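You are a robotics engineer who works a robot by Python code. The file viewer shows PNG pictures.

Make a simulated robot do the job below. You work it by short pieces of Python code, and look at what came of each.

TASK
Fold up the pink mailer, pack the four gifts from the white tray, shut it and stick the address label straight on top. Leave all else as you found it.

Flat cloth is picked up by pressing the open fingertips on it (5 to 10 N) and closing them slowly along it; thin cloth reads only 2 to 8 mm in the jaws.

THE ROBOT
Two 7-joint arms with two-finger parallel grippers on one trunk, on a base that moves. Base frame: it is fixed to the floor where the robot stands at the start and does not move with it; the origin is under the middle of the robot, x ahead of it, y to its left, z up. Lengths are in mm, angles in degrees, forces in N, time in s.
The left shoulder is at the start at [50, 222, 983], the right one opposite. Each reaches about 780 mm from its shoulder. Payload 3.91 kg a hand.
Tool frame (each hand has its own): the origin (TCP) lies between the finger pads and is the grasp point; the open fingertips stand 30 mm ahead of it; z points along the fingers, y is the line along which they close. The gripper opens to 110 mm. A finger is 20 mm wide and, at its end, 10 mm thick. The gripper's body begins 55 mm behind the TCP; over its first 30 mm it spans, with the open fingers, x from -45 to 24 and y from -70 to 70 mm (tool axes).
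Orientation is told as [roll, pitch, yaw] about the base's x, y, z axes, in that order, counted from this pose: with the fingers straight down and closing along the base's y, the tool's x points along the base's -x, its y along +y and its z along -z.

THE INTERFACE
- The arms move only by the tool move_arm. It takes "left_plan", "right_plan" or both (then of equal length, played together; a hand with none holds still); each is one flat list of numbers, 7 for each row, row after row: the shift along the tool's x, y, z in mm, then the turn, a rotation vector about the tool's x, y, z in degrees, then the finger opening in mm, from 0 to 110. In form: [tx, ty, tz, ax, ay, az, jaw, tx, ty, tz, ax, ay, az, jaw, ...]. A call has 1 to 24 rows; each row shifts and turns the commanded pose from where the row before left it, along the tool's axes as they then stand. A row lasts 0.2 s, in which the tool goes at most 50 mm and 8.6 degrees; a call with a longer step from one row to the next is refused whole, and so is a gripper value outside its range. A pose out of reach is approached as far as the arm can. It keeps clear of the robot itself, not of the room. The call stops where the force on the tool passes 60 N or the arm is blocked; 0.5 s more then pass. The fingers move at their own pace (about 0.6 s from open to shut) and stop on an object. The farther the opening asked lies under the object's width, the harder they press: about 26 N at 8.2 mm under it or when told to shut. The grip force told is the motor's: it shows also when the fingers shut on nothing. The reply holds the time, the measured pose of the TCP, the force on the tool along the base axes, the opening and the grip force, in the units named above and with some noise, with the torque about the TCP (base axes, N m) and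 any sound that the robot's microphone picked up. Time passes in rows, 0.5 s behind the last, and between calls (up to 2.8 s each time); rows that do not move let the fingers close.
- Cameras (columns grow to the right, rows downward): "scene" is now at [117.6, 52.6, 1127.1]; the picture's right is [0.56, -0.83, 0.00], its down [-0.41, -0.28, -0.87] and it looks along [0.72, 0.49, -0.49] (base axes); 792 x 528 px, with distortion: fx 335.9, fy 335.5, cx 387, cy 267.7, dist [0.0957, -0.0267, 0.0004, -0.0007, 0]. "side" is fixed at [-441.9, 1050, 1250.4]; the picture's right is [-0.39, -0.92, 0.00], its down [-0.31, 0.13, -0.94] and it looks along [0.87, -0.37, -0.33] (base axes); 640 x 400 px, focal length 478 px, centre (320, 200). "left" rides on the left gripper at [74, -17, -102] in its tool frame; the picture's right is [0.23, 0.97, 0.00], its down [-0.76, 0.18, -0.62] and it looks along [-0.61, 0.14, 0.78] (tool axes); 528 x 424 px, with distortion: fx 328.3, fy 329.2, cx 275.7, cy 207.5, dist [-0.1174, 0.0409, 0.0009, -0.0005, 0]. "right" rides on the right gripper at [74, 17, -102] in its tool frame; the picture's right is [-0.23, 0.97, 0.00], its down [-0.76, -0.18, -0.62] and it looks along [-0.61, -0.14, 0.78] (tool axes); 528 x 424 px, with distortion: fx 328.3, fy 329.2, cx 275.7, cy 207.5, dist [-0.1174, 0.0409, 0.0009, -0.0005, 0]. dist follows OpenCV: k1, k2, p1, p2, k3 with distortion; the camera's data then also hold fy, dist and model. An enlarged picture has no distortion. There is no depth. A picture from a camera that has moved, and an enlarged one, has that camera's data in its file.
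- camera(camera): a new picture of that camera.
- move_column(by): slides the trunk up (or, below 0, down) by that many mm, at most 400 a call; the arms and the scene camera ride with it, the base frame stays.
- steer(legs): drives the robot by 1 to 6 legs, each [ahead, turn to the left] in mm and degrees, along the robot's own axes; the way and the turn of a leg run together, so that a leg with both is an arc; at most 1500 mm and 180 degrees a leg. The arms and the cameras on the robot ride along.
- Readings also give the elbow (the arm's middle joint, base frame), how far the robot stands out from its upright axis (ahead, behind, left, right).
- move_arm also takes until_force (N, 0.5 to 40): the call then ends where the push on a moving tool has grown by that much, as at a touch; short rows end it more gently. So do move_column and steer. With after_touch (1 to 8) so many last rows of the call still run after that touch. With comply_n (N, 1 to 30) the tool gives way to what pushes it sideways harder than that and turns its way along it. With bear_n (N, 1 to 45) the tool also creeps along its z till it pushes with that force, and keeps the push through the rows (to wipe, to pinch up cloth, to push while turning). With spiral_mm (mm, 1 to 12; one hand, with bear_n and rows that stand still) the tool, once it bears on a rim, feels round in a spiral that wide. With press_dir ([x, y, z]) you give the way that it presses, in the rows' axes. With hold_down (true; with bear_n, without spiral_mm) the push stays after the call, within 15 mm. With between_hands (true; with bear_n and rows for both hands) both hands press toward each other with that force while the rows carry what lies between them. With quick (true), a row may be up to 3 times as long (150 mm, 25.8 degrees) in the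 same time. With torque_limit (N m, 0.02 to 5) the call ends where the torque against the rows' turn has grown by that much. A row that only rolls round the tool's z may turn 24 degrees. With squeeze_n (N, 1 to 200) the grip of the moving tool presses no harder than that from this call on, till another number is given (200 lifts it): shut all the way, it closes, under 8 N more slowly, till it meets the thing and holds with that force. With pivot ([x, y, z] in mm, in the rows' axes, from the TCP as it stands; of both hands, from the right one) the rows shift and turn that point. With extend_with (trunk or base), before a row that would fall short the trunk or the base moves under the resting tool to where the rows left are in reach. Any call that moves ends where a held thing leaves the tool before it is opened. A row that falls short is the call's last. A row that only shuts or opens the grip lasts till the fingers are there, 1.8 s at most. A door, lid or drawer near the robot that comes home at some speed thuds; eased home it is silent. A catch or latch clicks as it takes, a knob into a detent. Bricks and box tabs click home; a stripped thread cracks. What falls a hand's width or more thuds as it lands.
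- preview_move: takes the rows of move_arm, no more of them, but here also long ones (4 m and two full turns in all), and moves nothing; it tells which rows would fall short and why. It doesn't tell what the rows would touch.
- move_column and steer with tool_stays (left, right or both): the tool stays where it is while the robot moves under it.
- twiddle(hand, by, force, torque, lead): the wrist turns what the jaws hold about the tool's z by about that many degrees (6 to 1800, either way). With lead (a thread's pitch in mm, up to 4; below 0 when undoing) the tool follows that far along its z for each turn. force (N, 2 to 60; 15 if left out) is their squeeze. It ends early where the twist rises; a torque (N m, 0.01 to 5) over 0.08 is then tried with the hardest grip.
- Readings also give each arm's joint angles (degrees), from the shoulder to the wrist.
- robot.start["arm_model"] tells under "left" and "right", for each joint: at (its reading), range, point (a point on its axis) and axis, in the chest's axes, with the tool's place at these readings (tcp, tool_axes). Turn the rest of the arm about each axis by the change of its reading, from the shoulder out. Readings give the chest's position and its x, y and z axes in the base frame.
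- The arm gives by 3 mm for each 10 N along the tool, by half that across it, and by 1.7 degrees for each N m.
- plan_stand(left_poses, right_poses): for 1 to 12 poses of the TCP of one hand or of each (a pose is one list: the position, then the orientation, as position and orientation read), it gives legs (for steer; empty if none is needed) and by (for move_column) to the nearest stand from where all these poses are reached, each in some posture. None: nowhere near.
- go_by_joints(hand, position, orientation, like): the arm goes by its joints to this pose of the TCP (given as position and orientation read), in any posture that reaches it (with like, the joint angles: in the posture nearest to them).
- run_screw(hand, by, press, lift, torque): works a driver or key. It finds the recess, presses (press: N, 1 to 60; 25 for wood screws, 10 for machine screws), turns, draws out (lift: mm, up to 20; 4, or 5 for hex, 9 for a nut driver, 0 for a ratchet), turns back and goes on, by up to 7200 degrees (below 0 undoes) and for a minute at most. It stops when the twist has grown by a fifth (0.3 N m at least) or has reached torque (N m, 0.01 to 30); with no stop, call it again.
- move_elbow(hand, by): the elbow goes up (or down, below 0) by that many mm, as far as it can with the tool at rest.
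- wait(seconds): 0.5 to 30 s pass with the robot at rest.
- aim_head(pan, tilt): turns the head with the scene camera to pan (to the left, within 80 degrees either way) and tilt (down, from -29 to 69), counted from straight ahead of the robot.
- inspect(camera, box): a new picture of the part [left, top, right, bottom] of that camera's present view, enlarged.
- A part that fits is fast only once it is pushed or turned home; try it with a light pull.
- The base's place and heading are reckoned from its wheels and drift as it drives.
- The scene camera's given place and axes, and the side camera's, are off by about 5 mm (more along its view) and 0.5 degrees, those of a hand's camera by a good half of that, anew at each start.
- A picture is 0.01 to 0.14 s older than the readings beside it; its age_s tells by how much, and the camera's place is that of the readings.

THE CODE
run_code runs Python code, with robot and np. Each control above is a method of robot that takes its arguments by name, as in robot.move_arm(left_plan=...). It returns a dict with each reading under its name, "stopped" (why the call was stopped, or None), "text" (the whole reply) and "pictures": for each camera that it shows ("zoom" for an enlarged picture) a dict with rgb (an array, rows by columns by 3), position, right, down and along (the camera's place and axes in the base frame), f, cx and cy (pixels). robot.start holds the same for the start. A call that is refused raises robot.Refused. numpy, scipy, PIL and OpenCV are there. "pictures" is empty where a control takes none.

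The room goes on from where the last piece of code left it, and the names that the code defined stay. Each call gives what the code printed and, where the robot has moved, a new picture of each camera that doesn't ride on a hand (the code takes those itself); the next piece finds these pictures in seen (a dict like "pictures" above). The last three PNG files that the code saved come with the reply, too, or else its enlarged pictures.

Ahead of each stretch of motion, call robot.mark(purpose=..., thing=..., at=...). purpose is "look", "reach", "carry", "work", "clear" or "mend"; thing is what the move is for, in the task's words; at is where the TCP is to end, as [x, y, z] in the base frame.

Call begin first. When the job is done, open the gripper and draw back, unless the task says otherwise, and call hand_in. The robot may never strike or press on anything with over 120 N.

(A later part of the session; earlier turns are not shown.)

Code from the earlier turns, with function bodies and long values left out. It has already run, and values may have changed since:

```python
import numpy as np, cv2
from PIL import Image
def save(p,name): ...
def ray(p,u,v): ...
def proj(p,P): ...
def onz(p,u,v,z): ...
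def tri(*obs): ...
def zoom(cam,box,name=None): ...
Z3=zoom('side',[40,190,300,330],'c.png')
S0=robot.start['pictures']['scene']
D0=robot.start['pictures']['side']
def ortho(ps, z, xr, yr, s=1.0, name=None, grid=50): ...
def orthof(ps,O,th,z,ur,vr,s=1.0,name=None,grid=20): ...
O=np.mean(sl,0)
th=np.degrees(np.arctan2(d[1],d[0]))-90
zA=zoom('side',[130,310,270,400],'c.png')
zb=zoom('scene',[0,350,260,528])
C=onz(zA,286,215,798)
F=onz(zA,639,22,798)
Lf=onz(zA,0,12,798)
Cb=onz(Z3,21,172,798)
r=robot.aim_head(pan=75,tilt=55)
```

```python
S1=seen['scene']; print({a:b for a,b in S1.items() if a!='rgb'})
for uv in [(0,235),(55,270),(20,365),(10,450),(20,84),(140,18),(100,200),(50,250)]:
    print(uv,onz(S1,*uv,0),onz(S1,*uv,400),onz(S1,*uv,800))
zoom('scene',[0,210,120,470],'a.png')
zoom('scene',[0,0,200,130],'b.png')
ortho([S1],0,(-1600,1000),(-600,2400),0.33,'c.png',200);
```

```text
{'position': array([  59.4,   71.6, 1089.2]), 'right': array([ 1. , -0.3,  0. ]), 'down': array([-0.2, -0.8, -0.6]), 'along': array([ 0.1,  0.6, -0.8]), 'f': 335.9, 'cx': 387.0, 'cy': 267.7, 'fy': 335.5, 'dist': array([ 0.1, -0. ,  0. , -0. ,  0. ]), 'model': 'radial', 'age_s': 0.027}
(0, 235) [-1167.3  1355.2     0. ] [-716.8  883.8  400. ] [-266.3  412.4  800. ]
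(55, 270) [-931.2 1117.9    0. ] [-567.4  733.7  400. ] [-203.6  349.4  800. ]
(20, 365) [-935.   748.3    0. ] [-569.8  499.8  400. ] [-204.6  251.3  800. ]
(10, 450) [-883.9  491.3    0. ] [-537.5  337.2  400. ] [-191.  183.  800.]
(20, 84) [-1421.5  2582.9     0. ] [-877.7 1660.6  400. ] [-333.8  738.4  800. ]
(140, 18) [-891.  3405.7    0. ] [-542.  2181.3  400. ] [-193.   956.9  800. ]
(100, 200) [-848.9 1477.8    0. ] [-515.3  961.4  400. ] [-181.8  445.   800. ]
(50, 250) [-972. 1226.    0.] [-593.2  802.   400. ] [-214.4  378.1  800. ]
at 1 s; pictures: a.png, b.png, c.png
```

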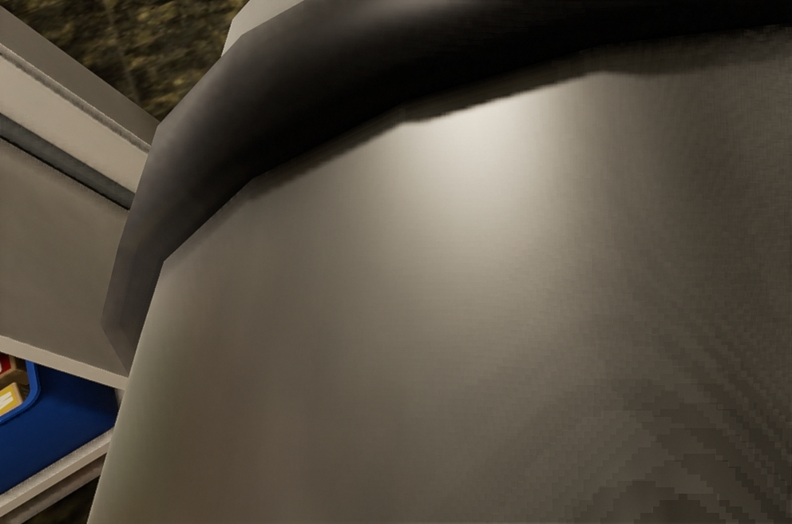

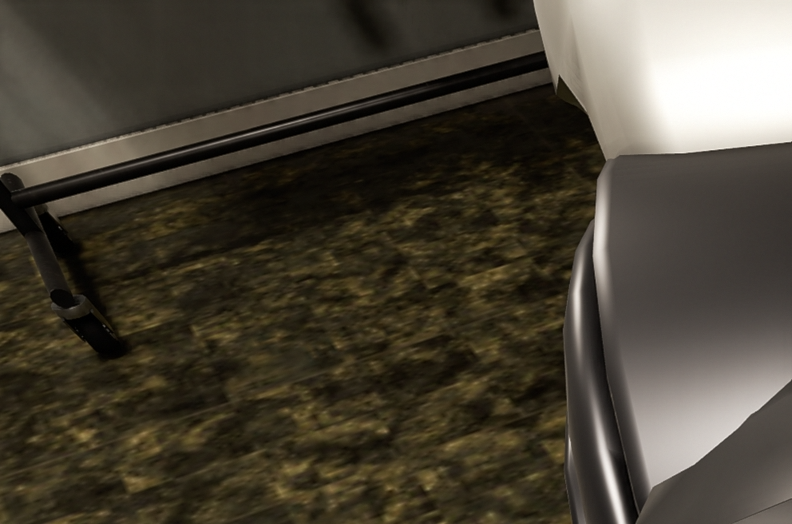

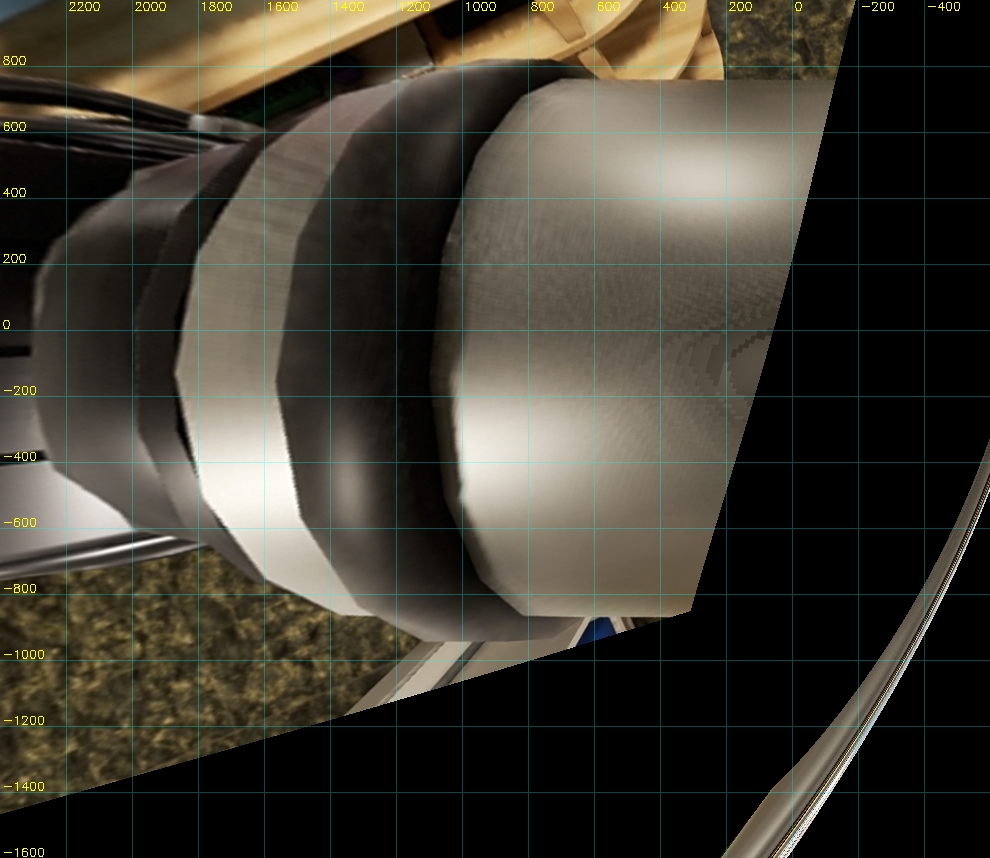

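```python
TC=np.array([168.2,992.8]); TH=24.3
ea=np.array([np.cos(np.radians(TH)),np.sin(np.radians(TH))]); eb=np.array([-ea[1],ea[0]])
def ab(p): d=np.array(p[:2])-TC; return np.array([d@ea,d@eb])
def endpose(legs,x=-1.5,y=2.2,h=0):
    for d,t in legs:
        n=50
        for i in range(n):
            h+=t/n/2; x+=d/n*np.cos(np.radians(h)); y+=d/n*np.sin(np.radians(h)); h+=t/n/2
    return x,y,h
for lp,rp in [([[540,912,830,0,0,42]],[[500,800,830,0,0,42]]),([[600,950,830,0,0,42]],None),([[480,760,830,0,0,24]],[[560,600,830,0,0,24]]),([[500,800,830,0,0,24]],[[600,600,830,0,0,24]]),([[400,960,830,0,0,42]],[[400,860,830,0,0,42],[600,430,830,0,0,24]])]:
    kw=dict(left_poses=lp)
    if rp: kw['right_poses']=rp
    try:
        r=robot.plan_stand(**kw); print(r['text'])
        if r.get('legs'): e=endpose(r['legs']); print(np.array(e),ab(e))
    except Exception as e: print(e)
```

```text
legs: None
by: None
legs: [[0.0, -90.0], [-600.0, 0.0], [0.0, 60.0]]
by: 0.0
[ -1.5 602.2 -30. ] [-315.4 -286.2]
legs: [[0.0, 80.5], [456.2, 0.0], [0.0, -50.5]]
by: 0.0
[ 73.8 452.1  30. ] [-308.5 -453.9]
legs: [[0.0, 80.5], [456.2, 0.0], [0.0, -50.5]]
by: 0.0
[ 73.8 452.1  30. ] [-308.5 -453.9]
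legs: [[0.0, -90.0], [-600.0, 0.0], [0.0, 120.0]]
by: 0.0
[ -1.5 602.2  30. ] [-315.4 -286.2]
at 1 s; pictures: scene, side
```

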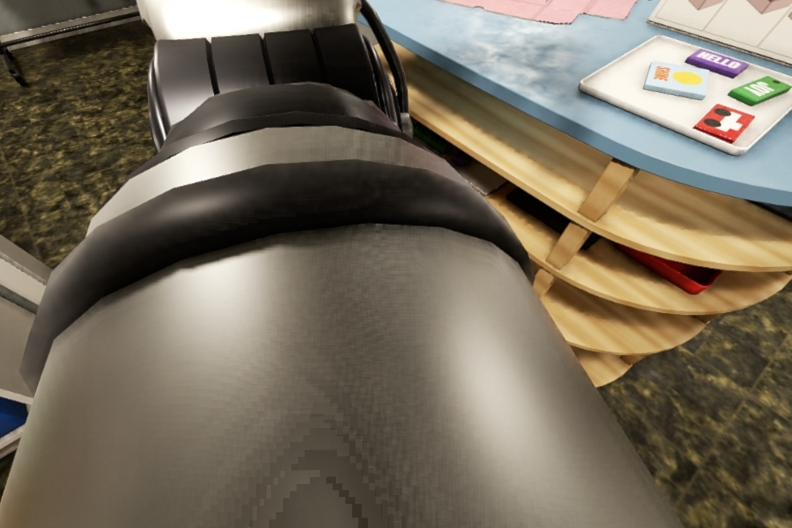

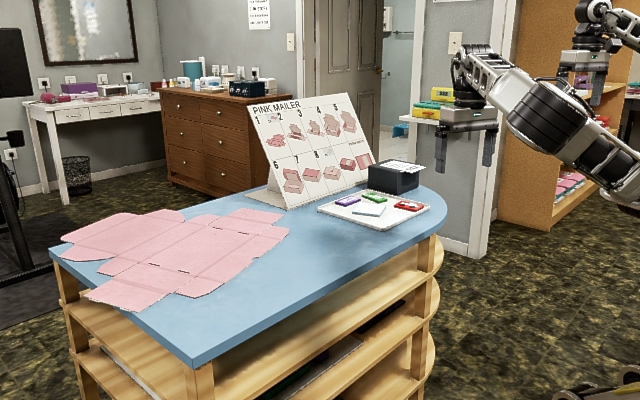

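```python
robot.mark(purpose="reach",thing="pink mailer",at=[300,870,1105])
r=robot.steer(legs=[[0,-90],[-590,0],[0,131.7]]); print(r['text'])
r=robot.aim_head(pan=0,tilt=42); print(r['text'])
```

```text
time: 14.0
left_position: [-6.1, 1109.4, 1006.6]
left_orientation: [0.1, 0.0, 40.4]
left_ft_force: [0.8, -0.4, -0.4]
left_moment: [0.02, 0.01, -0.01]
left_gripper_width: 109.9
left_gripper_force: 0.2
left_joint angles: [-0.6, 118.2, 21.1, 102.7, 122.6, -101.2, 21.6]
left_elbow: [-268.3, 1004.1, 1129.9]
right_position: [294.8, 859.4, 1103.7]
right_orientation: [0.1, 0.0, 40.4]
right_ft_force: [-0.7, -0.2, -0.4]
right_moment: [-0.01, -0.04, 0.01]
right_gripper_width: 110.0
right_gripper_force: 0.1
right_joint angles: [126.6, 3.5, -81.2, 60.9, -60.6, 115.2, -112.9]
right_elbow: [355.1, 609.8, 1162.3]
trunk travel left (down, up): [-225.0, 257.0]
robot x, y, heading: [-7.6, 588.9, 40.5]
stands out: [449.0, 293.0, 551.0, 293.0]
chest position: [-6.6, 591.6, 983.5]
chest axes: [[0.7616, 0.648, -0.0001], [-0.648, 0.7616, 0.0001], [0.0001, -0.0001, 1.0]]
head pan, tilt: [74.9, 55.0]
time: 15.9
left_position: [-6.3, 1109.5, 1006.4]
left_orientation: [0.1, 0.0, 40.4]
left_ft_force: [-0.8, 0.2, 0.3]
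left_moment: [0.01, 0.02, -0.02]
left_gripper_width: 109.9
left_gripper_force: 0.0
left_joint angles: [-0.6, 118.2, 21.1, 102.7, 122.6, -101.3, 21.6]
left_elbow: [-268.3, 1004.1, 1129.9]
right_position: [294.5, 859.5, 1103.7]
right_orientation: [0.1, 0.0, 40.4]
right_ft_force: [-0.3, -0.4, -0.2]
right_moment: [-0.01, 0.04, 0.02]
right_gripper_width: 110.0
right_gripper_force: 0.0
right_joint angles: [126.6, 3.5, -81.2, 61.0, -60.6, 115.2, -112.9]
right_elbow: [355.1, 609.8, 1162.3]
trunk travel left (down, up): [-225.0, 257.0]
robot x, y, heading: [-7.6, 588.9, 40.5]
stands out: [449.0, 293.0, 552.0, 293.0]
chest position: [-6.7, 591.6, 983.5]
chest axes: [[0.7616, 0.648, 0.0], [-0.648, 0.7616, 0.0], [0.0, 0.0, 1.0]]
head pan, tilt: [0.0, 41.9]
at 16 s; pictures: scene, side
```

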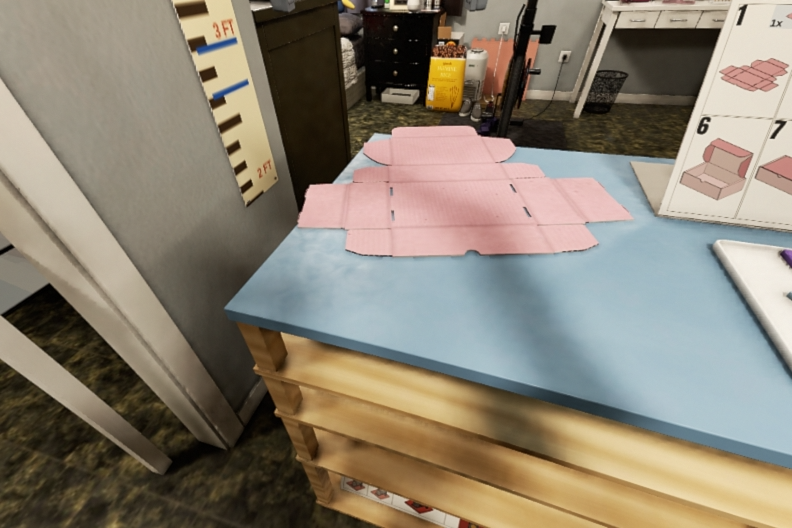

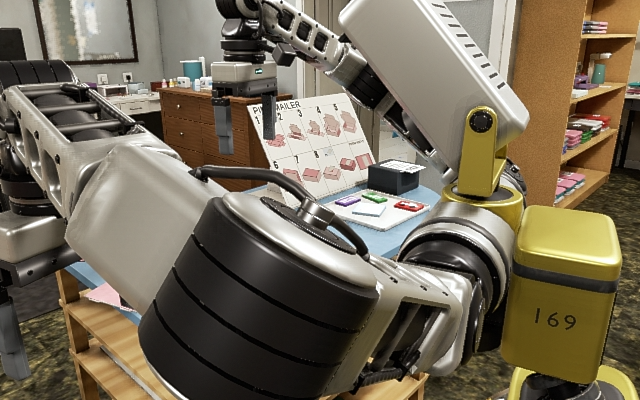

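```python
S2=seen['scene']; np.set_printoptions(precision=3,suppress=True); print({a:b for a,b in S2.items() if a!='rgb'}); np.set_printoptions(precision=1)
for uv in [(163,473),(228,450),(50,283)]:
    P=onz(S2,*uv,0); print(P,ab(P))
def tiles(cam,box,w=132,h=88):
    out=[]
    nx=int(np.ceil((box[2]-box[0])/(w*0.85))); ny=int(np.ceil((box[3]-box[1])/(h*0.85)))
    for x in np.linspace(box[0],box[2]-w,max(nx,1)):
        for y in np.linspace(box[1],box[3]-h,max(ny,1)):
            out.append(zoom(cam,[x,y,x+w,y+h]))
    return out
T2=tiles('scene',[210,110,680,400],198,132)
orthof([S2]+T2,O,th,801,(-480,360),(-400,340),1.25,'a.png',40)
zoom('scene',[0,200,300,500],'b.png');
```

```text
{'position': array([  89.2,  672.7, 1107.6]), 'right': array([ 0.649, -0.761,  0.   ]), 'down': array([-0.509, -0.433, -0.744]), 'along': array([ 0.566,  0.483, -0.668]), 'f': 335.9, 'cx': 387.0, 'cy': 267.7, 'fy': 335.5, 'dist': array([ 0.096, -0.027,  0.   , -0.001,  0.   ]), 'model': 'radial', 'age_s': 0.054}
[ -48.9 1390.     0. ] [-34.4 451.3]
[  95.4 1304.1    0. ] [ 61.8 313.6]
[ -15.2 2540.9    0. ] [ 469.9 1486.5]
at 16 s; pictures: a.png, b.png
```

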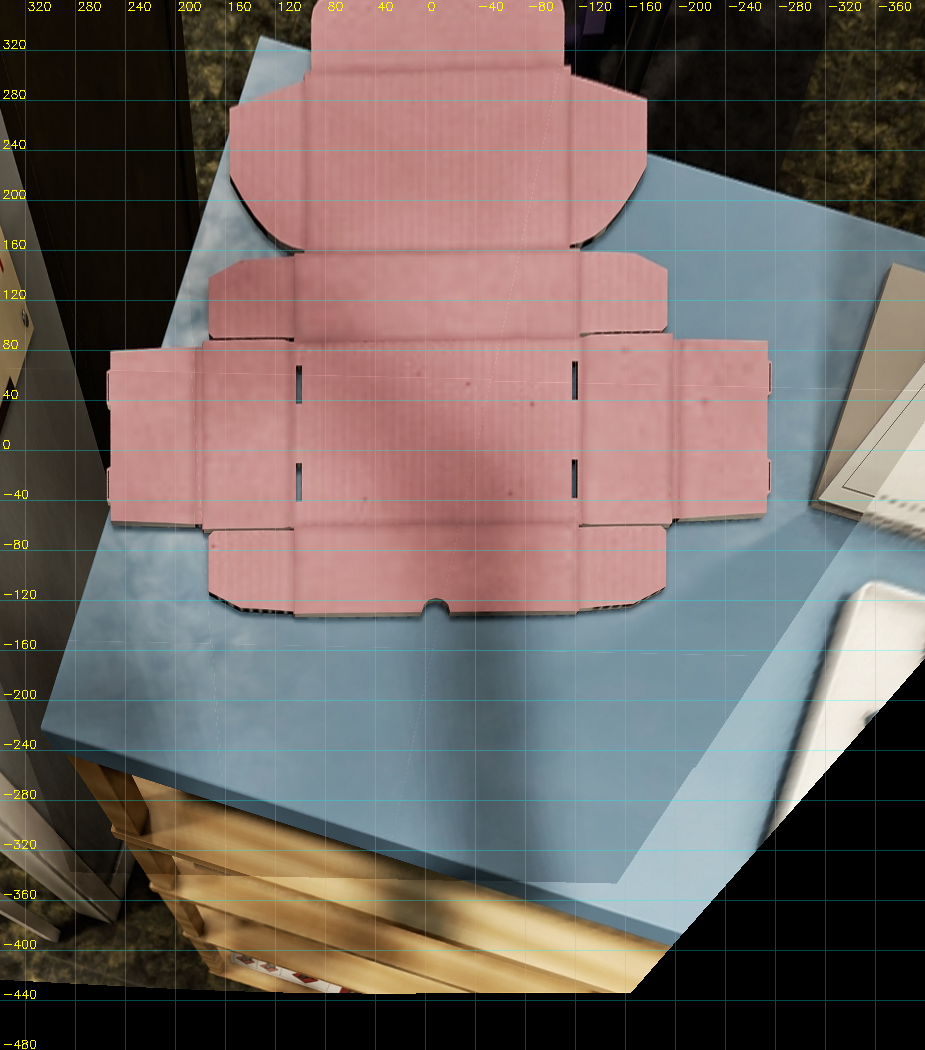

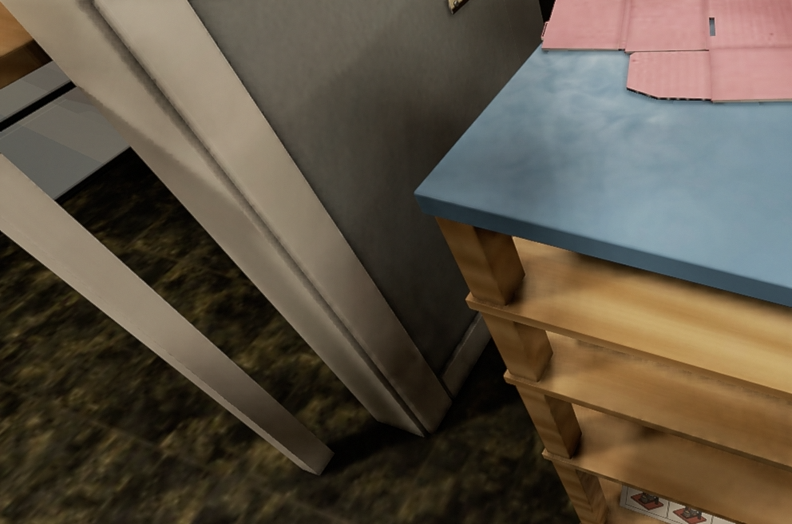

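```python
r=robot.camera(camera='right'); R1=r['pictures']['right']; save(R1,'a.png')
r=robot.camera(camera='left'); L1=r['pictures']['left']; save(L1,'b.png')
TR1=tiles('right',[0,0,528,300],176,141); TL1=tiles('left',[0,0,528,300],176,141)
o1=orthof([R1]+TR1,O,th,801,(-480,160),(-400,340),1.25,None,40)
Image.fromarray(o1).save('c.png')
```

```text
at 16 s; pictures: a.png, b.png, c.png
```

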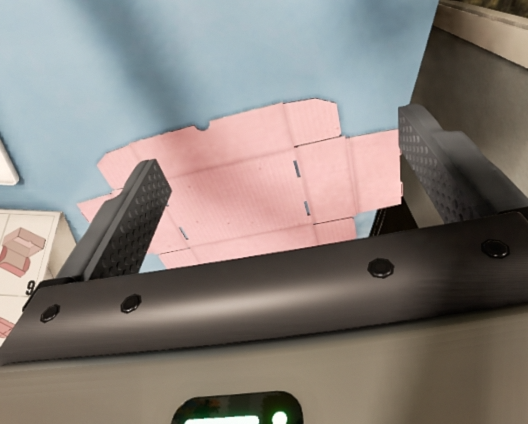

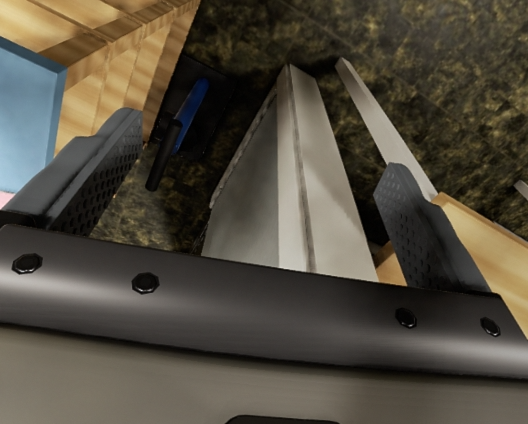

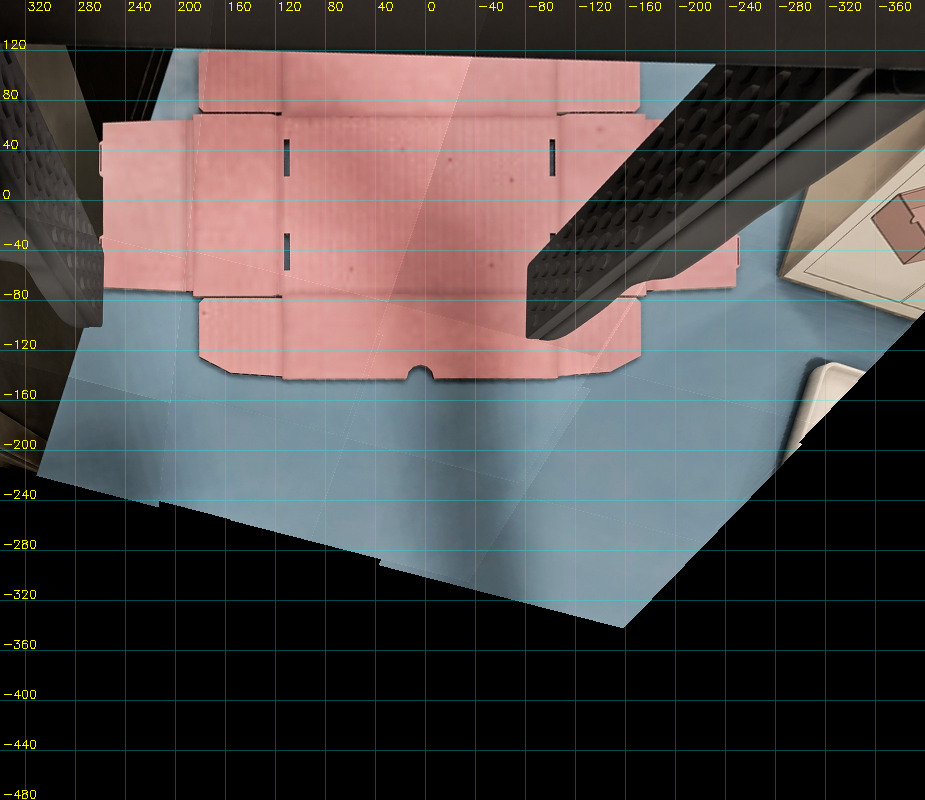

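```python
from scipy.spatial.transform import Rotation as Rot, Slerp, RotationSpline
from scipy.interpolate import PchipInterpolator, CubicSpline
R0m=np.diag([-1.,1,-1])
def ori2R(o): return Rot.from_euler('xyz',o,degrees=True).as_matrix()@R0m
def R2ori(R): return Rot.from_matrix(R@R0m).as_euler('xyz',degrees=True)
def rot(ax,deg):
    ax={'x':[1,0,0],'y':[0,1,0],'z':[0,0,1]}.get(ax,ax) if isinstance(ax,str) else ax
    ax=np.array(ax,float); return Rot.from_rotvec(ax/np.linalg.norm(ax)*np.radians(deg)).as_matrix()
ST={}
def upd(r):
    for k,v in r.items():
        if k not in('pictures','text'): ST[k]=v
    return r
upd(r)
def pose(h): return np.array(ST[h+'_position'],float), ori2R(ST[h+'_orientation'])
def show(r=None):
    if r is not None:
        upd(r); print('stopped:',r.get('stopped'))
        for l in r['text'].split('\n'):
            if not any(l.startswith(k) for k in('left_','right_','trunk','robot x','stands','chest','head','time')): print('  >',l)
    for h in('left','right'):
        p,R=pose(h); print(h,'B',B.inv(p),'oriB',R2ori(B.R.T@R),'F',B.R.T@np.array(ST[h+'_ft_force']),'M',ST[h+'_moment'],'jaw',ST[h+'_gripper_width'],ST[h+'_gripper_force'],'q',ST[h+'_joint angles'])
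    print('t',ST['time'],'chest',ST['chest position'])
class Frame:
    def __init__(s,o,th): s.o=np.array(o,float); s.th=th; s.R=rot('z',th)
    def __call__(s,p): return s.o+np.array(p,float)@s.R.T
    def inv(s,p): return (np.array(p,float)-s.o)@s.R
B=Frame([534.8,914.2,798],41.7)
def path(p0,R0_,wps,step=30,astep=7.5,ease=True,smooth=True,n=None):
    # wps: list of (p,R,jaw); returns sampled poses
    P=np.array([p0]+[w[0] for w in wps],float); Rs=Rot.from_matrix([R0_]+[w[1] for w in wps])
    seg=[max(np.linalg.norm(P[i+1]-P[i])/step,np.degrees((Rs[i].inv()*Rs[i+1]).magnitude())/astep,1e-3) for i in range(len(wps))]
    T=np.r_[0,np.cumsum(seg)]
    fp=PchipInterpolator(T,P) if smooth and len(wps)>1 else (lambda t:np.stack([np.interp(t,T,P[:,i]) for i in range(3)],-1))
    fr=Slerp(T,Rs)
    N=n or max(1,int(np.ceil(T[-1]))+(1 if ease and T[-1]>1.5 else 0))
    while True:
        w=np.ones(N)
        if ease and N>=3: w[0]=w[-1]=0.5
        t=np.clip(np.cumsum(w)/w.sum()*T[-1],0,T[-1])
        ps=fp(t); rs=fr(t)
        pp=np.vstack([p0,ps]); rr=Rot.concatenate([Rs[0],rs])
        if np.linalg.norm(np.diff(pp,axis=0),axis=1).max()<49 and np.degrees((rr[:-1].inv()*rr[1:]).magnitude()).max()<8.5: break
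        N+=1
    js=[wps[min(np.searchsorted(T,x-1e-9)-1,len(wps)-1) if x>0 else 0][2] for x in t]
    return [(ps[i],rs[i].as_matrix(),js[i]) for i in range(N)]
def rows(p,R,seq):
    out=[]
    for q,S,j in seq:
        out+=list(R.T@(q-p))+list(np.degrees(Rot.from_matrix(R.T@S).as_rotvec()))+[float(j)]
        p,R=q,S
    return [round(float(x),3) for x in out]
CMD={}
def start(h): return CMD.get(h) or pose(h)
def mk(h,wps,**k): p,R=start(h); return path(p,R,wps,**k)
def prev(**seqs):
    kw={h+'_plan':rows(*start(h),s) for h,s in seqs.items()}
    r=robot.preview_move(**kw); print({h:len(s) for h,s in seqs.items()},r['text']); return r
def run(left=None,right=None,quiet=False,**kw):
    seqs={h:list(s) for h,s in(('left',left),('right',right)) if s}
    n=max(len(s) for s in seqs.values())
    for s in seqs.values(): s+= [s[-1]]*(n-len(s))
    for i in range(0,n,24):
        a={h+'_plan':rows(*start(h),s[i:i+24]) for h,s in seqs.items()}
        r=upd(robot.move_arm(**a,**kw))
        for h,s in seqs.items():
            if r.get('stopped') or 'bear_n' in kw or 'comply_n' in kw or 'fell short' in r['text'] or 'falls short' in r['text']: CMD.pop(h,None)
            else: e=s[min(i+24,n)-1]; CMD[h]=(e[0],e[1])
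        if r.get('stopped'): break
    if not quiet: show(r)
    return r
AM=robot.start['arm_model']
def fk(h,q):
    m=AM[h]; R=np.eye(3); t=np.zeros(3); pts=[]
    for i in range(7):
        p=np.array(m['point'][i]); pts.append(R@p+t)
        Ri=rot(m['axis'][i],q[i]-m['at'][i]); t=R@(p-Ri@p)+t; R=R@Ri
    return R@np.array(m['tcp'])+t, R@np.array(m['tool_axes']).T, np.array(pts)
def chest(): return np.array(ST['chest position']), np.array(ST['chest axes']).T
def fkw(h,q,dz=0):
    c,A=chest(); c=c+[0,0,dz]; p,R,pts=fk(h,q); return c+A@p,A@R,c+pts@A.T
for h in('left','right'): p,R,_=fkw(h,ST[h+'_joint angles']); print(p,R2ori(R),pose(h)[0])
def Rb(roll=0,pitch=0,yaw=0): return B.R@ori2R([roll,pitch,yaw])
Rh=Rb(0,-30,0); print(B.R.T@Rh)
tip=B([-10,-40,3+5+12]); pH=tip-30*Rh[:,2]
s=mk('right',[(pH+[0,0,40]-20*Rh[:,2],Rh,80),(pH,Rh,80)],step=42)
r=prev(right=s); print({k:v for k,v in r.items() if k not in('text',)})
```

```text
Traceback (most recent call last):
  File "code17", line 82, in <module>
    for h in('left','right'): p,R,_=fkw(h,ST[h+'_joint angles']); print(p,R2ori(R),pose(h)[0])
                                          ~~^^^^^^^^^^^^^^^^^^^
KeyError: 'left_joint angles'
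at 16 s; pictures: none, as the robot has not moved
```

```python
print(ST.keys())
ST.update({'time':15.9,'left_position':[-6.3,1109.5,1006.4],'left_orientation':[0.1,0.0,40.4],'left_ft_force':[0,0,0],'left_moment':[0,0,0],'left_gripper_width':109.9,'left_gripper_force':0,'left_joint angles':[-0.6,118.2,21.1,102.7,122.6,-101.3,21.6],
'right_position':[294.5,859.5,1103.7],'right_orientation':[0.1,0,40.4],'right_ft_force':[0,0,0],'right_moment':[0,0,0],'right_gripper_width':110,'right_gripper_force':0,'right_joint angles':[126.6,3.5,-81.2,61.0,-60.6,115.2,-112.9],
'chest position':[-6.7,591.6,983.5],'chest axes':[[0.7616,0.648,0],[-0.648,0.7616,0],[0,0,1]]})
for h in('left','right'): p,R,_=fkw(h,ST[h+'_joint angles']); print(p,R2ori(R),pose(h)[0])
def Rb(roll=0,pitch=0,yaw=0): return B.R@ori2R([roll,pitch,yaw])
Rh=Rb(0,-30,0); print((B.R.T@Rh).round(2).tolist())
tip=B([-10,-40,3+5+12]); pH=tip-30*Rh[:,2]
s=mk('right',[(pH+[0,0,40]-20*Rh[:,2],Rh,80),(pH,Rh,80)],step=42)
r=prev(right=s); print({k:v for k,v in r.items() if k not in('text',)})
```

```text
dict_keys(['stopped', 'taken'])
[  -5.2 1110.2 1007.3] [ 0.  -0.  40.5] [  -6.3 1109.5 1006.4]
[ 294.6  859.7 1105.8] [ 0.1 -0.  40.5] [ 294.5  859.5 1103.7]
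[[-0.87, 0.0, 0.5], [0.0, 1.0, -0.0], [-0.5, 0.0, -0.87]]
{'right': 11} every row is in reach
{'stopped': None, 'every row is in reach': '', 'pictures': {}}
at 16 s; pictures: scene, side
```

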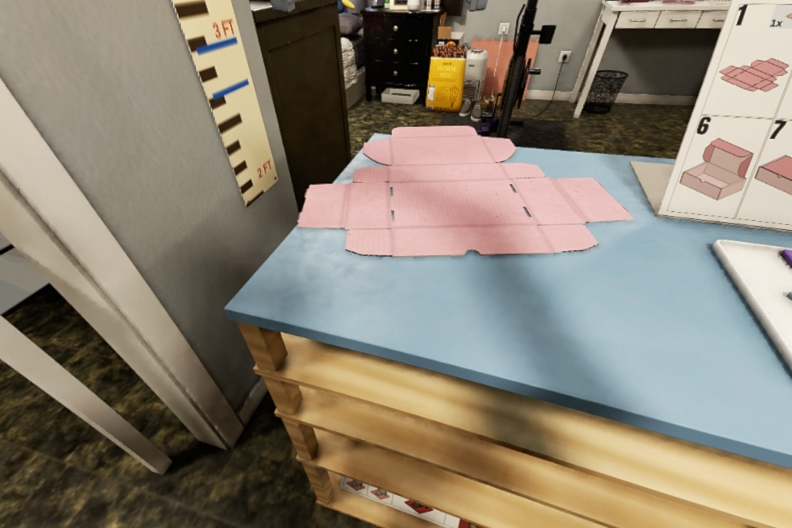

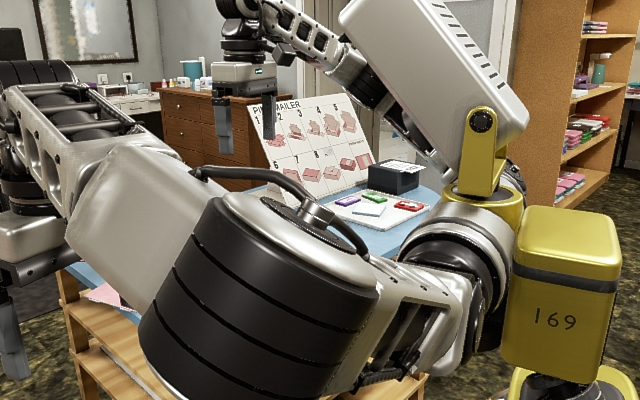

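```python
from scipy.optimize import least_squares
def ik(h,p,R,q0,dz=0,w=0.02,mid=0.0):
    lo,hi=np.array(AM[h]['range']).T; q0=np.clip(np.array(q0,float),lo+1e-3,hi-1e-3)
    def f(q):
        a,S,_=fkw(h,q,dz); return np.r_[a-p,200*Rot.from_matrix(S@R.T).as_rotvec(),w*(q-q0),mid*((q-(lo+hi)/2)/(hi-lo)*2)**3]
    s=least_squares(f,q0,bounds=(lo,hi)); e=f(s.x); return s.x,np.linalg.norm(e[:3]),np.linalg.norm(e[3:6])/200*57.3
def track(h,seq,q0=None,dz=0,F=None,every=1):
    q=np.array(q0 if q0 is not None else ST[h+'_joint angles']); F=F or B
    for i,(p,R,j) in enumerate(seq):
        q,e,ea_=ik(h,p,R,q,dz,mid=0.3)
        if i%every==0 or i==len(seq)-1 or e>2:
            pts=fkw(h,q,dz)[2]; print(i,q.round(0),'err %.0f %.0f'%(e,ea_),'elb',F.inv(pts[3]).round(0),'wr',F.inv(pts[5]).round(0))
    return q
Bf=Frame(np.r_[TC+115*ea-135*eb,798],41.7); print(Bf.o)
def frameR(z,x):
    z=np.array(z,float);z/=np.linalg.norm(z);x=np.array(x,float);x=x-z*(x@z);x/=np.linalg.norm(x);return np.stack([x,np.cross(z,x),z],1)
def lidpose(F,phi,yaw,dip=8,rad=145,v=115,back=0):
    z=np.array([np.sin(np.radians(yaw))*np.cos(np.radians(dip)),-np.cos(np.radians(yaw))*np.cos(np.radians(dip)),-np.sin(np.radians(dip))])
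    R=frameR(z,[1,0,0]); p=np.array([rad,v,1.5])-back*z
    Q=rot('y',-phi); return F(np.array([70.5,0,0])+Q@p),F.R@Q@R
p0,R0_=lidpose(Bf,0,25,back=75)
s=mk('left',[(p0,R0_,40)],step=42); print(len(s))
r=prev(left=s)
q=track('left',s,F=Bf,every=3)
s2=[(*lidpose(Bf,0,25,back=b),30) for b in(50,25,0)]+[(*lidpose(Bf,ph,25-ph/6),30) for ph in range(8,125,8)]
q=track('left',s2,q,F=Bf,every=2)
```

```text
[328.6 917.1 798. ]
23
{'left': 23} left hand would fall short: row 21, 22, 23 (row 21: joint 1, 2 at its end (1 is at the shoulder); short by 15.0 mm and 6.0 degrees; another posture of the arm reaches the last pose; with extend_with the robot looks for a place from which the rows are in reach)
0 [ -1. 118.  21. 105. 121. -99.  20.] err 0 0 elb [-386.  461.  330.] wr [-123.  360.  394.]
3 [ -3. 114.  23. 113. 110. -83.  11.] err 0 0 elb [-380.  469.  313.] wr [-129.  333.  359.]
6 [ -8. 110.  24. 119.  97. -66.   2.] err 0 0 elb [-371.  477.  290.] wr [-130.  320.  312.]
9 [-17. 108.  24. 121.  84. -46.  -9.] err 0 0 elb [-359.  481.  273.] wr [-120.  319.  258.]
12 [-32. 110.  25. 116.  73. -20. -19.] err 0 0 elb [-331.  475.  271.] wr [-94. 328. 199.]
15 [-49. 119.  28. 104.  65.   7. -28.] err 0 0 elb [-280.  454.  272.] wr [-49. 340. 141.]
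18 [-66. 131.  31.  84.  58.  34. -34.] err 0 0 elb [-215.  415.  252.] wr [ 13. 350.  88.]
20 [-66. 147.  14.  74.  73.  54. -45.] err 17 4 elb [-170.  354.  270.] wr [ 45. 347.  77.]
21 [-66. 147.  16.  73.  70.  53. -48.] err 34 8 elb [-170.  353.  271.] wr [ 50. 342.  83.]
22 [-66. 147.  16.  73.  68.  52. -49.] err 43 10 elb [-170.  353.  271.] wr [ 52. 340.  86.]
0 [-66. 147.  20.  75.  67.  47. -49.] err 52 11 elb [-169.  352.  271.] wr [ 53. 319.  90.]
1 [-66. 147.  24.  77.  66.  42. -50.] err 63 12 elb [-169.  351.  272.] wr [ 53. 300.  95.]
2 [-66. 147.  27.  78.  66.  37. -51.] err 76 13 elb [-169.  350.  273.] wr [ 53. 282. 100.]
3 [-66. 147.  27.  77.  68.  41. -58.] err 69 13 elb [-169.  350.  273.] wr [ 56. 284. 104.]
4 [-66. 147.  27.  76.  68.  44. -64.] err 61 12 elb [-169.  350.  273.] wr [ 60. 286. 108.]
5 [-66. 147.  28.  75.  69.  48. -71.] err 54 11 elb [-168.  350.  273.] wr [ 63. 289. 111.]
6 [-66. 147.  28.  74.  69.  52. -78.] err 46 10 elb [-168.  350.  273.] wr [ 65. 291. 114.]
7 [-66. 147.  28.  74.  69.  56. -84.] err 38 9 elb [-168.  350.  273.] wr [ 67. 293. 116.]
8 [-66. 147.  28.  73.  68.  60. -91.] err 30 7 elb [-168.  350.  273.] wr [ 68. 295. 117.]
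9 [-66. 147.  27.  73.  68.  65. -99.] err 22 5 elb [-169.  350.  273.] wr [ 68. 297. 117.]
10 [ -66.  147.   27.   73.   67.   69. -106.] err 14 4 elb [-169.  350.  273.] wr [ 68. 298. 116.]
11 [ -66.  147.   26.   73.   66.   73. -114.] err 6 2 elb [-169.  350.  273.] wr [ 66. 299. 113.]
12 [ -66.  146.   27.   75.   64.   75. -122.] err 0 0 elb [-171.  355.  272.] wr [ 62. 299. 110.]
14 [ -63.  140.   29.   85.   58.   72. -140.] err 0 0 elb [-192.  381.  277.] wr [ 31. 301. 112.]
16 [ -61.  134.   30.   94.   52.   69. -158.] err 0 0 elb [-212.  405.  274.] wr [ -2. 302. 105.]
17 [ -61.  131.   30.   98.   50.   67. -167.] err 0 0 elb [-222.  415.  268.] wr [-18. 302.  97.]
at 16 s; pictures: scene, side
```

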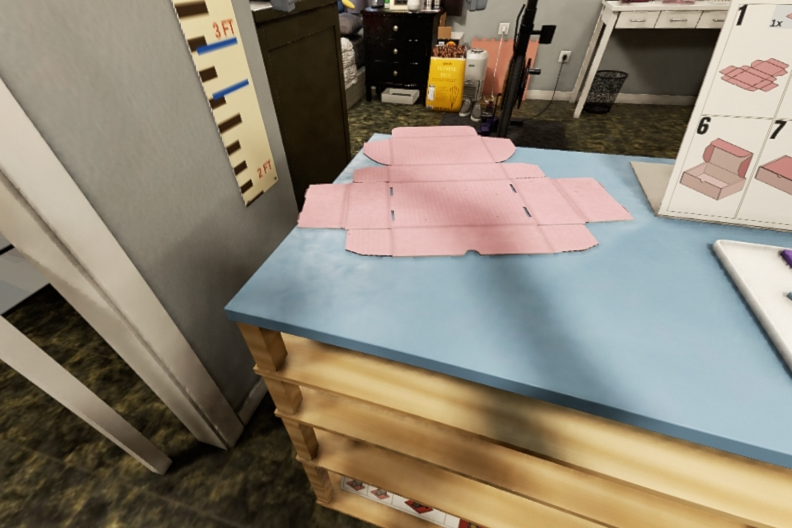

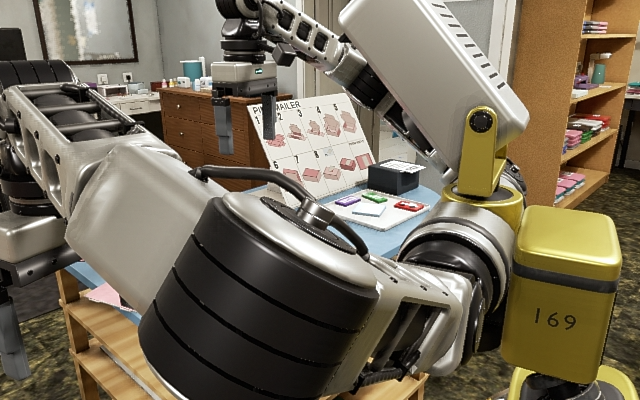

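```python
rng=np.random.default_rng(0)
def sols(h,p,R,n=40,dz=0,F=None):
    lo,hi=np.array(AM[h]['range']).T; out=[]; F=F or B
    for i in range(n):
        q,e,a=ik(h,p,R,rng.uniform(lo,hi),dz,w=0.002,mid=0.5)
        if e<1 and a<0.5 and not any(np.abs(q-o).max()<20 for o in out): out.append(q)
    for q in out:
        pts=fkw(h,q,dz)[2]; print(q.round(0),'elb',F.inv(pts[3]).round(0),'wr',F.inv(pts[5]).round(0))
    return out
print('lid0'); A=sols('left',*lidpose(Bf,0,25),F=Bf)
print('lid120'); _=sols('left',*lidpose(Bf,120,5),F=Bf)
print('front'); _=sols('left',Bf([-150,70,0]),Rb(0,-45,-25),F=Bf)
print('side'); _=sols('left',Bf([0,270,0]),Rb(-40,0,0),F=Bf)
print('pinch'); _=sols('left',Bf([0,108,50]),Rb(0,0,0),F=Bf)
print(B.R.T@Rb(-40,0,0)[:,2])
```

```text
lid0
[ 75.  24. -93.  30.   3.  57. -19.] elb [-140.  299.  111.] wr [136. 286.  28.]
[ 60.  14. -16.  30. -77.  68.  -2.] elb [-151.  262.   55.] wr [136. 286.  28.]
[ 67.  23. -61.  30. -31.  59. -10.] elb [-147.  294.   83.] wr [136. 286.  28.]
[ 72.  -5.  84.  30.   5. -87. 164.] elb [-127.  189.   97.] wr [136. 286.  28.]
[ 84.  -1. 133.  30. 138.  83. -29.] elb [-117.  204.  141.] wr [136. 286.  28.]
[ 80.  -4. 113.  30. -23. -86. 156.] elb [-120.  193.  124.] wr [136. 286.  28.]
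[  83.   21. -129.   30. -140.  -60.  152.] elb [-130.  288.  140.] wr [136. 286.  28.]
[ 65.  22. -54.  30. 141. -60. 172.] elb [-148.  290.   77.] wr [136. 286.  28.]
lid120
[  34.   47.  -26.   98.  -35.   59. -104.] elb [-275.  408.   20.] wr [-18. 302.  97.]
[ 100.   60. -120.   98. -151.  -56.   27.] elb [-244.  447.  204.] wr [-18. 302.  97.]
[ 27.  24.  -1.  98. 118. -77.  93.] elb [-267.  320.  -47.] wr [-18. 302.  97.]
[  49.   58.  -51.   98.  -13.   53. -121.] elb [-270.  442.   83.] wr [-18. 302.  97.]
[ -63.  129.   34.   98.   47.   65. -165.] elb [-225.  422.  259.] wr [-18. 302.  97.]
[ 27.  29.  -6.  98. -57.  72. -90.] elb [-271.  342.  -36.] wr [-18. 302.  97.]
[ -59.  134.   25.   98. -126.  -70.   10.] elb [-216.  405.  281.] wr [-18. 302.  97.]
front
side
[ 112.   -7.  128.   86. -101.  -96.  -67.] elb [-131.  176.  284.] wr [  0. 392. 146.]
[ 69.  67. -69.  86. 120. -79.  15.] elb [-279.  465.  144.] wr [  0. 392. 146.]
[118.  -1. 137.  86.  70.  88. 116.] elb [-141.  202.  311.] wr [  0. 392. 146.]
[  48.   60.  -37.   86.  -73.   90. -160.] elb [-277.  449.   90.] wr [  0. 392. 146.]
[ -47.  144.   -1.   86. -164.  -59.  -34.] elb [-217.  370.  335.] wr [  0. 392. 146.]
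[ 52.  62. -44.  86. 111. -87.  19.] elb [-279.  455.  104.] wr [  0. 392. 146.]
[-60. 119.  39.  86. 151. -62.  -3.] elb [-262.  451.  251.] wr [  0. 392. 146.]
[  66.   67.  -65.   86.  -61.   80. -164.] elb [-279.  464.  139.] wr [  0. 392. 146.]
[-48. 136.   9.  86.   1.  58. 156.] elb [-234.  402.  315.] wr [  0. 392. 146.]
pinch
[ 105.   35. -100.   95.  102.  -88.   60.] elb [-160.  348.  247.] wr [  0. 108. 240.]
[ 105.   35. -100.   95.  -78.   88. -120.] elb [-160.  348.  247.] wr [  0. 108. 240.]
[-0.  -0.6 -0.8]
at 16 s; pictures: none, as the robot has not moved
```

```python
def bodypts(p,R,jaw=110):
    L=[[x,y,z] for x in(-45,24) for y in(-70,70) for z in(-55,-85)]+[[x,s*(jaw/2+10),30] for x in(-10,10) for s in(-1,1)]+[[100,y,z] for y in(-40,40) for z in(-80,-130)]
    return p+np.array(L,float)@R.T
p0,R0_=lidpose(Bf,0,25,back=75); p0=p0+[0,0,10]
qg,e,a=ik('left',p0,R0_,[72,35,-90,55,3,57,-19]); print(qg,e,a,ab(p0))
qs=np.array(ST['left_joint angles'])
for t in np.linspace(0,1,11):
    q=qs+(qg-qs)*t; p,R,pts=fkw('left',q); bp=bodypts(p,R); abs_=np.array([ab(x) for x in bp])
    print('%.1f'%t,'tcp',ab(p).round(0),p[2].round(0),'maxb',abs_[:,1].max().round(0),'minz',bp[:,2].min().round(0),'wr',ab(pts[5]).round(0),pts[5][2].round(0),'elb',ab(pts[3]).round(0),pts[3][2].round(0))
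```

```text
[ 75.8  39.6 -91.9  45.6   0.3  56.6 -17. ] 0.0016937784661224338 0.0005017917623142546 [236.2  94. ]
0.0 tcp [-110.  178.] 1007.0 maxb 258.0 minz 977.0 wr [-110.  178.] 1197.0 elb [-390.  188.] 1130.0
0.1 tcp [-76. 263.] 987.0 maxb 341.0 minz 951.0 wr [-134.  249.] 1167.0 elb [-409.  202.] 1092.0
0.2 tcp [-54. 347.] 961.0 maxb 415.0 minz 926.0 wr [-151.  306.] 1119.0 elb [-416.  214.] 1050.0
0.3 tcp [-35. 414.] 929.0 maxb 485.0 minz 900.0 wr [-154.  345.] 1059.0 elb [-410.  222.] 1009.0
0.4 tcp [ -7. 456.] 896.0 maxb 528.0 minz 849.0 wr [-141.  366.] 996.0 elb [-393.  227.] 971.0
0.5 tcp [ 35. 465.] 869.0 maxb 537.0 minz 797.0 wr [-114.  368.] 937.0 elb [-366.  227.] 939.0
0.6 tcp [ 92. 439.] 853.0 maxb 509.0 minz 763.0 wr [-75. 356.] 887.0 elb [-330.  224.] 915.0
0.7 tcp [155. 378.] 846.0 maxb 454.0 minz 750.0 wr [-29. 332.] 852.0 elb [-289.  216.] 902.0
0.8 tcp [209. 288.] 844.0 maxb 403.0 minz 754.0 wr [ 19. 301.] 834.0 elb [-245.  204.] 899.0
0.9 tcp [238. 185.] 837.0 maxb 337.0 minz 761.0 wr [ 66. 267.] 832.0 elb [-201.  187.] 906.0
1.0 tcp [236.  94.] 820.0 maxb 262.0 minz 751.0 wr [109. 233.] 846.0 elb [-161.  166.] 923.0
at 16 s; pictures: none, as the robot has not moved
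```

```python
def simj(h,qs,qg):
    for t in np.linspace(0,1,11):
        q=qs+(qg-qs)*t; p,R,pts=fkw(h,q); bp=bodypts(p,R); abs_=np.array([ab(x) for x in bp]); i=abs_[:,1].argmax()
        print('%.1f'%t,'tcp',ab(p).round(0),p[2].round(0),'maxb',abs_[i].round(0),'minz',bp[:,2].min().round(0),'wr',ab(pts[5]).round(0),pts[5][2].round(0),'elb',ab(pts[3]).round(0),pts[3][2].round(0))
def lidpose(F,phi,yaw,dip=12,rad=145,v=115,back=0,roll=0,off=0):
    z=np.array([np.sin(np.radians(yaw))*np.cos(np.radians(dip)),-np.cos(np.radians(yaw))*np.cos(np.radians(dip)),-np.sin(np.radians(dip))])
    R=frameR(z,[1,0,0])@rot('z',roll); p=np.array([rad,v,1.5+off])-back*z
    Q=rot('y',-phi); return F(np.array([70.5,0,0])+Q@p),F.R@Q@R
for roll in(0,-20,20):
  for q0 in([70,38,-70,46,155,-58,150],[85,38,-120,46,-150,-58,150]):
    p0,R0_=lidpose(Bf,0,25,back=0,roll=roll)
    qg,e,a=ik('left',p0,R0_,q0); pts=fkw('left',qg)[2]; print(roll,qg,round(e),round(a),Bf.inv(pts[3]),Bf.inv(pts[5]))
p0,R0_=lidpose(Bf,0,25,back=75,roll=-20)
qg,e,a=ik('left',p0,R0_,[70,38,-70,46,155,-58,150]); print(qg)
simj('left',qs,qg)
```

```text
0 [ 70.8  25.  -74.2  32.6 157.  -55.9 169.7] 0 0 [-145.1  303.3   99.3] [136.9 283.4  41. ]
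0 [  83.8   23.3 -122.1   32.6 -152.2  -56.4  154.8] 0 0 [-132.3  296.8  144.5] [136.9 283.4  41. ]
-20 [ 72.4  10.7 -73.3   2.  164.  -72.1 172. ] 12 9 [-127.1  230.9  101.6] [142.1 287.7  13.9]
-20 [  86.1   21.7 -132.7   32.6 -141.1  -57.9  172. ] 0 0 [-129.1  290.6  153. ] [136.9 283.4  41. ]
20 [ 70.1  24.8 -71.6  32.6 154.3 -56.2 150.4] 0 0 [-145.7  302.6   96.9] [136.9 283.4  41. ]
20 [  83.2   23.6 -119.7   32.6 -154.8  -56.1  135.6] 0 0 [-133.   298.   142.4] [136.9 283.4  41. ]
[ 73.2  18.1 -74.4   2.  164.  -82.4 172. ]
0.0 tcp [-110.  178.] 1007.0 maxb [-86. 258.] minz 977.0 wr [-110.  178.] 1197.0 elb [-390.  188.] 1130.0
0.1 tcp [-111.  221.] 991.0 maxb [-137.  322.] minz 942.0 wr [-142.  271.] 1172.0 elb [-408.  206.] 1082.0
0.2 tcp [-104.  257.] 962.0 maxb [-171.  353.] minz 902.0 wr [-167.  347.] 1117.0 elb [-411.  219.] 1030.0
0.3 tcp [-87. 281.] 921.0 maxb [-59. 382.] minz 867.0 wr [-176.  399.] 1041.0 elb [-399.  226.] 980.0
0.4 tcp [-57. 291.] 875.0 maxb [-51. 409.] minz 840.0 wr [-163.  425.] 959.0 elb [-371.  226.] 934.0
0.5 tcp [-14. 284.] 831.0 maxb [-28. 399.] minz 792.0 wr [-131.  425.] 882.0 elb [-332.  219.] 898.0
0.6 tcp [ 38. 262.] 794.0 maxb [ 27. 408.] minz 729.0 wr [-83. 406.] 822.0 elb [-284.  206.] 874.0
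0.7 tcp [ 94. 228.] 770.0 maxb [ 91. 391.] minz 692.0 wr [-28. 373.] 784.0 elb [-232.  185.] 863.0
0.8 tcp [149. 186.] 761.0 maxb [150. 355.] minz 683.0 wr [ 29. 333.] 772.0 elb [-180.  157.] 865.0
0.9 tcp [201. 143.] 771.0 maxb [199. 311.] minz 702.0 wr [ 83. 291.] 786.0 elb [-132.  123.] 880.0
1.0 tcp [248. 102.] 801.0 maxb [237. 267.] minz 732.0 wr [130. 249.] 824.0 elb [-91.  82.] 905.0
at 16 s; pictures: none, as the robot has not moved
```

```python
for qg in ([70,62,-65,105,125,-88,50],[75,55,-70,100,130,-80,70],[72,55,-62,100,130,-75,80]):
    qg=np.array(qg,float); p,R,pts=fkw('left',qg); print(qg,Bf.inv(p),(Bf.R.T@R).T.round(2).tolist()); simj('left',qs,qg)
```

```text
[ 70.  62. -65. 105. 125. -88.  50.] [-94.  162.6  46.2] [[-0.92, 0.04, 0.39], [-0.21, 0.8, -0.57], [-0.33, -0.6, -0.73]]
0.0 tcp [-110.  178.] 1007.0 maxb [-86. 258.] minz 977.0 wr [-110.  178.] 1197.0 elb [-390.  188.] 1130.0
0.1 tcp [-121.  191.] 985.0 maxb [-109.  281.] minz 948.0 wr [-128.  211.] 1174.0 elb [-408.  198.] 1103.0
0.2 tcp [-125.  195.] 960.0 maxb [-123.  294.] minz 916.0 wr [-140.  235.] 1145.0 elb [-418.  207.] 1074.0
0.3 tcp [-122.  191.] 934.0 maxb [-126.  297.] minz 884.0 wr [-143.  251.] 1113.0 elb [-420.  214.] 1044.0
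0.4 tcp [-113.  179.] 910.0 maxb [-121.  289.] minz 854.0 wr [-136.  257.] 1081.0 elb [-415.  220.] 1015.0
0.5 tcp [-99. 159.] 889.0 maxb [-107.  273.] minz 829.0 wr [-122.  254.] 1051.0 elb [-402.  225.] 988.0
0.6 tcp [-81. 132.] 872.0 maxb [-87. 249.] minz 810.0 wr [-101.  243.] 1025.0 elb [-383.  228.] 966.0
0.7 tcp [-63. 101.] 860.0 maxb [-64. 219.] minz 796.0 wr [-75. 222.] 1006.0 elb [-358.  229.] 949.0
0.8 tcp [-46.  66.] 852.0 maxb [-41. 184.] minz 788.0 wr [-47. 194.] 992.0 elb [-329.  228.] 938.0
0.9 tcp [-33.  29.] 847.0 maxb [-20. 147.] minz 783.0 wr [-21. 159.] 985.0 elb [-298.  225.] 935.0
1.0 tcp [-23.  -8.] 844.0 maxb [ -2. 109.] minz 782.0 wr [  3. 120.] 982.0 elb [-265.  219.] 938.0
[ 75.  55. -70. 100. 130. -80.  70.] [-65.3 110.4  65.5] [[-0.79, -0.19, 0.59], [-0.54, 0.68, -0.5], [-0.31, -0.71, -0.63]]
0.0 tcp [-110.  178.] 1007.0 maxb [-86. 258.] minz 977.0 wr [-110.  178.] 1197.0 elb [-390.  188.] 1130.0
0.1 tcp [-118.  192.] 984.0 maxb [-112.  284.] minz 946.0 wr [-130.  216.] 1173.0 elb [-409.  199.] 1100.0
0.2 tcp [-118.  195.] 959.0 maxb [-126.  297.] minz 911.0 wr [-142.  243.] 1141.0 elb [-418.  209.] 1067.0
0.3 tcp [-110.  190.] 932.0 maxb [-129.  298.] minz 878.0 wr [-142.  261.] 1106.0 elb [-418.  217.] 1033.0
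0.4 tcp [-95. 175.] 909.0 maxb [-120.  287.] minz 849.0 wr [-132.  267.] 1071.0 elb [-409.  223.] 1002.0
0.5 tcp [-74. 151.] 890.0 maxb [-102.  265.] minz 827.0 wr [-112.  262.] 1039.0 elb [-391.  227.] 974.0
0.6 tcp [-50. 119.] 876.0 maxb [-78. 234.] minz 812.0 wr [-84. 246.] 1013.0 elb [-366.  229.] 952.0
0.7 tcp [-27.  81.] 868.0 maxb [-52. 197.] minz 804.0 wr [-53. 220.] 995.0 elb [-335.  228.] 937.0
0.8 tcp [-6. 39.] 865.0 maxb [-28. 155.] minz 802.0 wr [-20. 185.] 985.0 elb [-300.  225.] 930.0
0.9 tcp [10. -6.] 864.0 maxb [ -7. 112.] minz 803.0 wr [ 10. 143.] 982.0 elb [-264.  218.] 932.0
1.0 tcp [ 20. -49.] 864.0 maxb [ 8. 69.] minz 806.0 wr [35. 97.] 984.0 elb [-228.  208.] 942.0
[ 72.  55. -62. 100. 130. -75.  80.] [-44.  101.8 100.2] [[-0.72, -0.28, 0.64], [-0.67, 0.52, -0.53], [-0.19, -0.81, -0.56]]
0.0 tcp [-110.  178.] 1007.0 maxb [-86. 258.] minz 977.0 wr [-110.  178.] 1197.0 elb [-390.  188.] 1130.0
0.1 tcp [-115.  190.] 987.0 maxb [-111.  283.] minz 948.0 wr [-130.  214.] 1175.0 elb [-408.  199.] 1100.0
0.2 tcp [-113.  194.] 964.0 maxb [-125.  296.] minz 916.0 wr [-142.  241.] 1146.0 elb [-418.  209.] 1067.0
0.3 tcp [-103.  189.] 941.0 maxb [-128.  296.] minz 886.0 wr [-143.  258.] 1114.0 elb [-418.  217.] 1034.0
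0.4 tcp [-85. 175.] 921.0 maxb [-120.  286.] minz 861.0 wr [-134.  265.] 1081.0 elb [-409.  223.] 1002.0
0.5 tcp [-63. 153.] 905.0 maxb [-102.  264.] minz 842.0 wr [-116.  262.] 1052.0 elb [-392.  227.] 974.0
0.6 tcp [-37. 123.] 895.0 maxb [-79. 234.] minz 830.0 wr [-90. 248.] 1028.0 elb [-367.  229.] 952.0
0.7 tcp [-12.  86.] 890.0 maxb [-53. 197.] minz 826.0 wr [-59. 224.] 1011.0 elb [-337.  228.] 936.0
0.8 tcp [11. 43.] 891.0 maxb [-28. 154.] minz 828.0 wr [-26. 192.] 1002.0 elb [-303.  225.] 927.0
0.9 tcp [30. -3.] 894.0 maxb [ -7. 108.] minz 833.0 wr [  4. 152.] 1001.0 elb [-267.  218.] 927.0
1.0 tcp [ 43. -51.] 898.0 maxb [ 8. 61.] minz 841.0 wr [ 30. 106.] 1005.0 elb [-231.  208.] 935.0
at 16 s; pictures: none, as the robot has not moved
```

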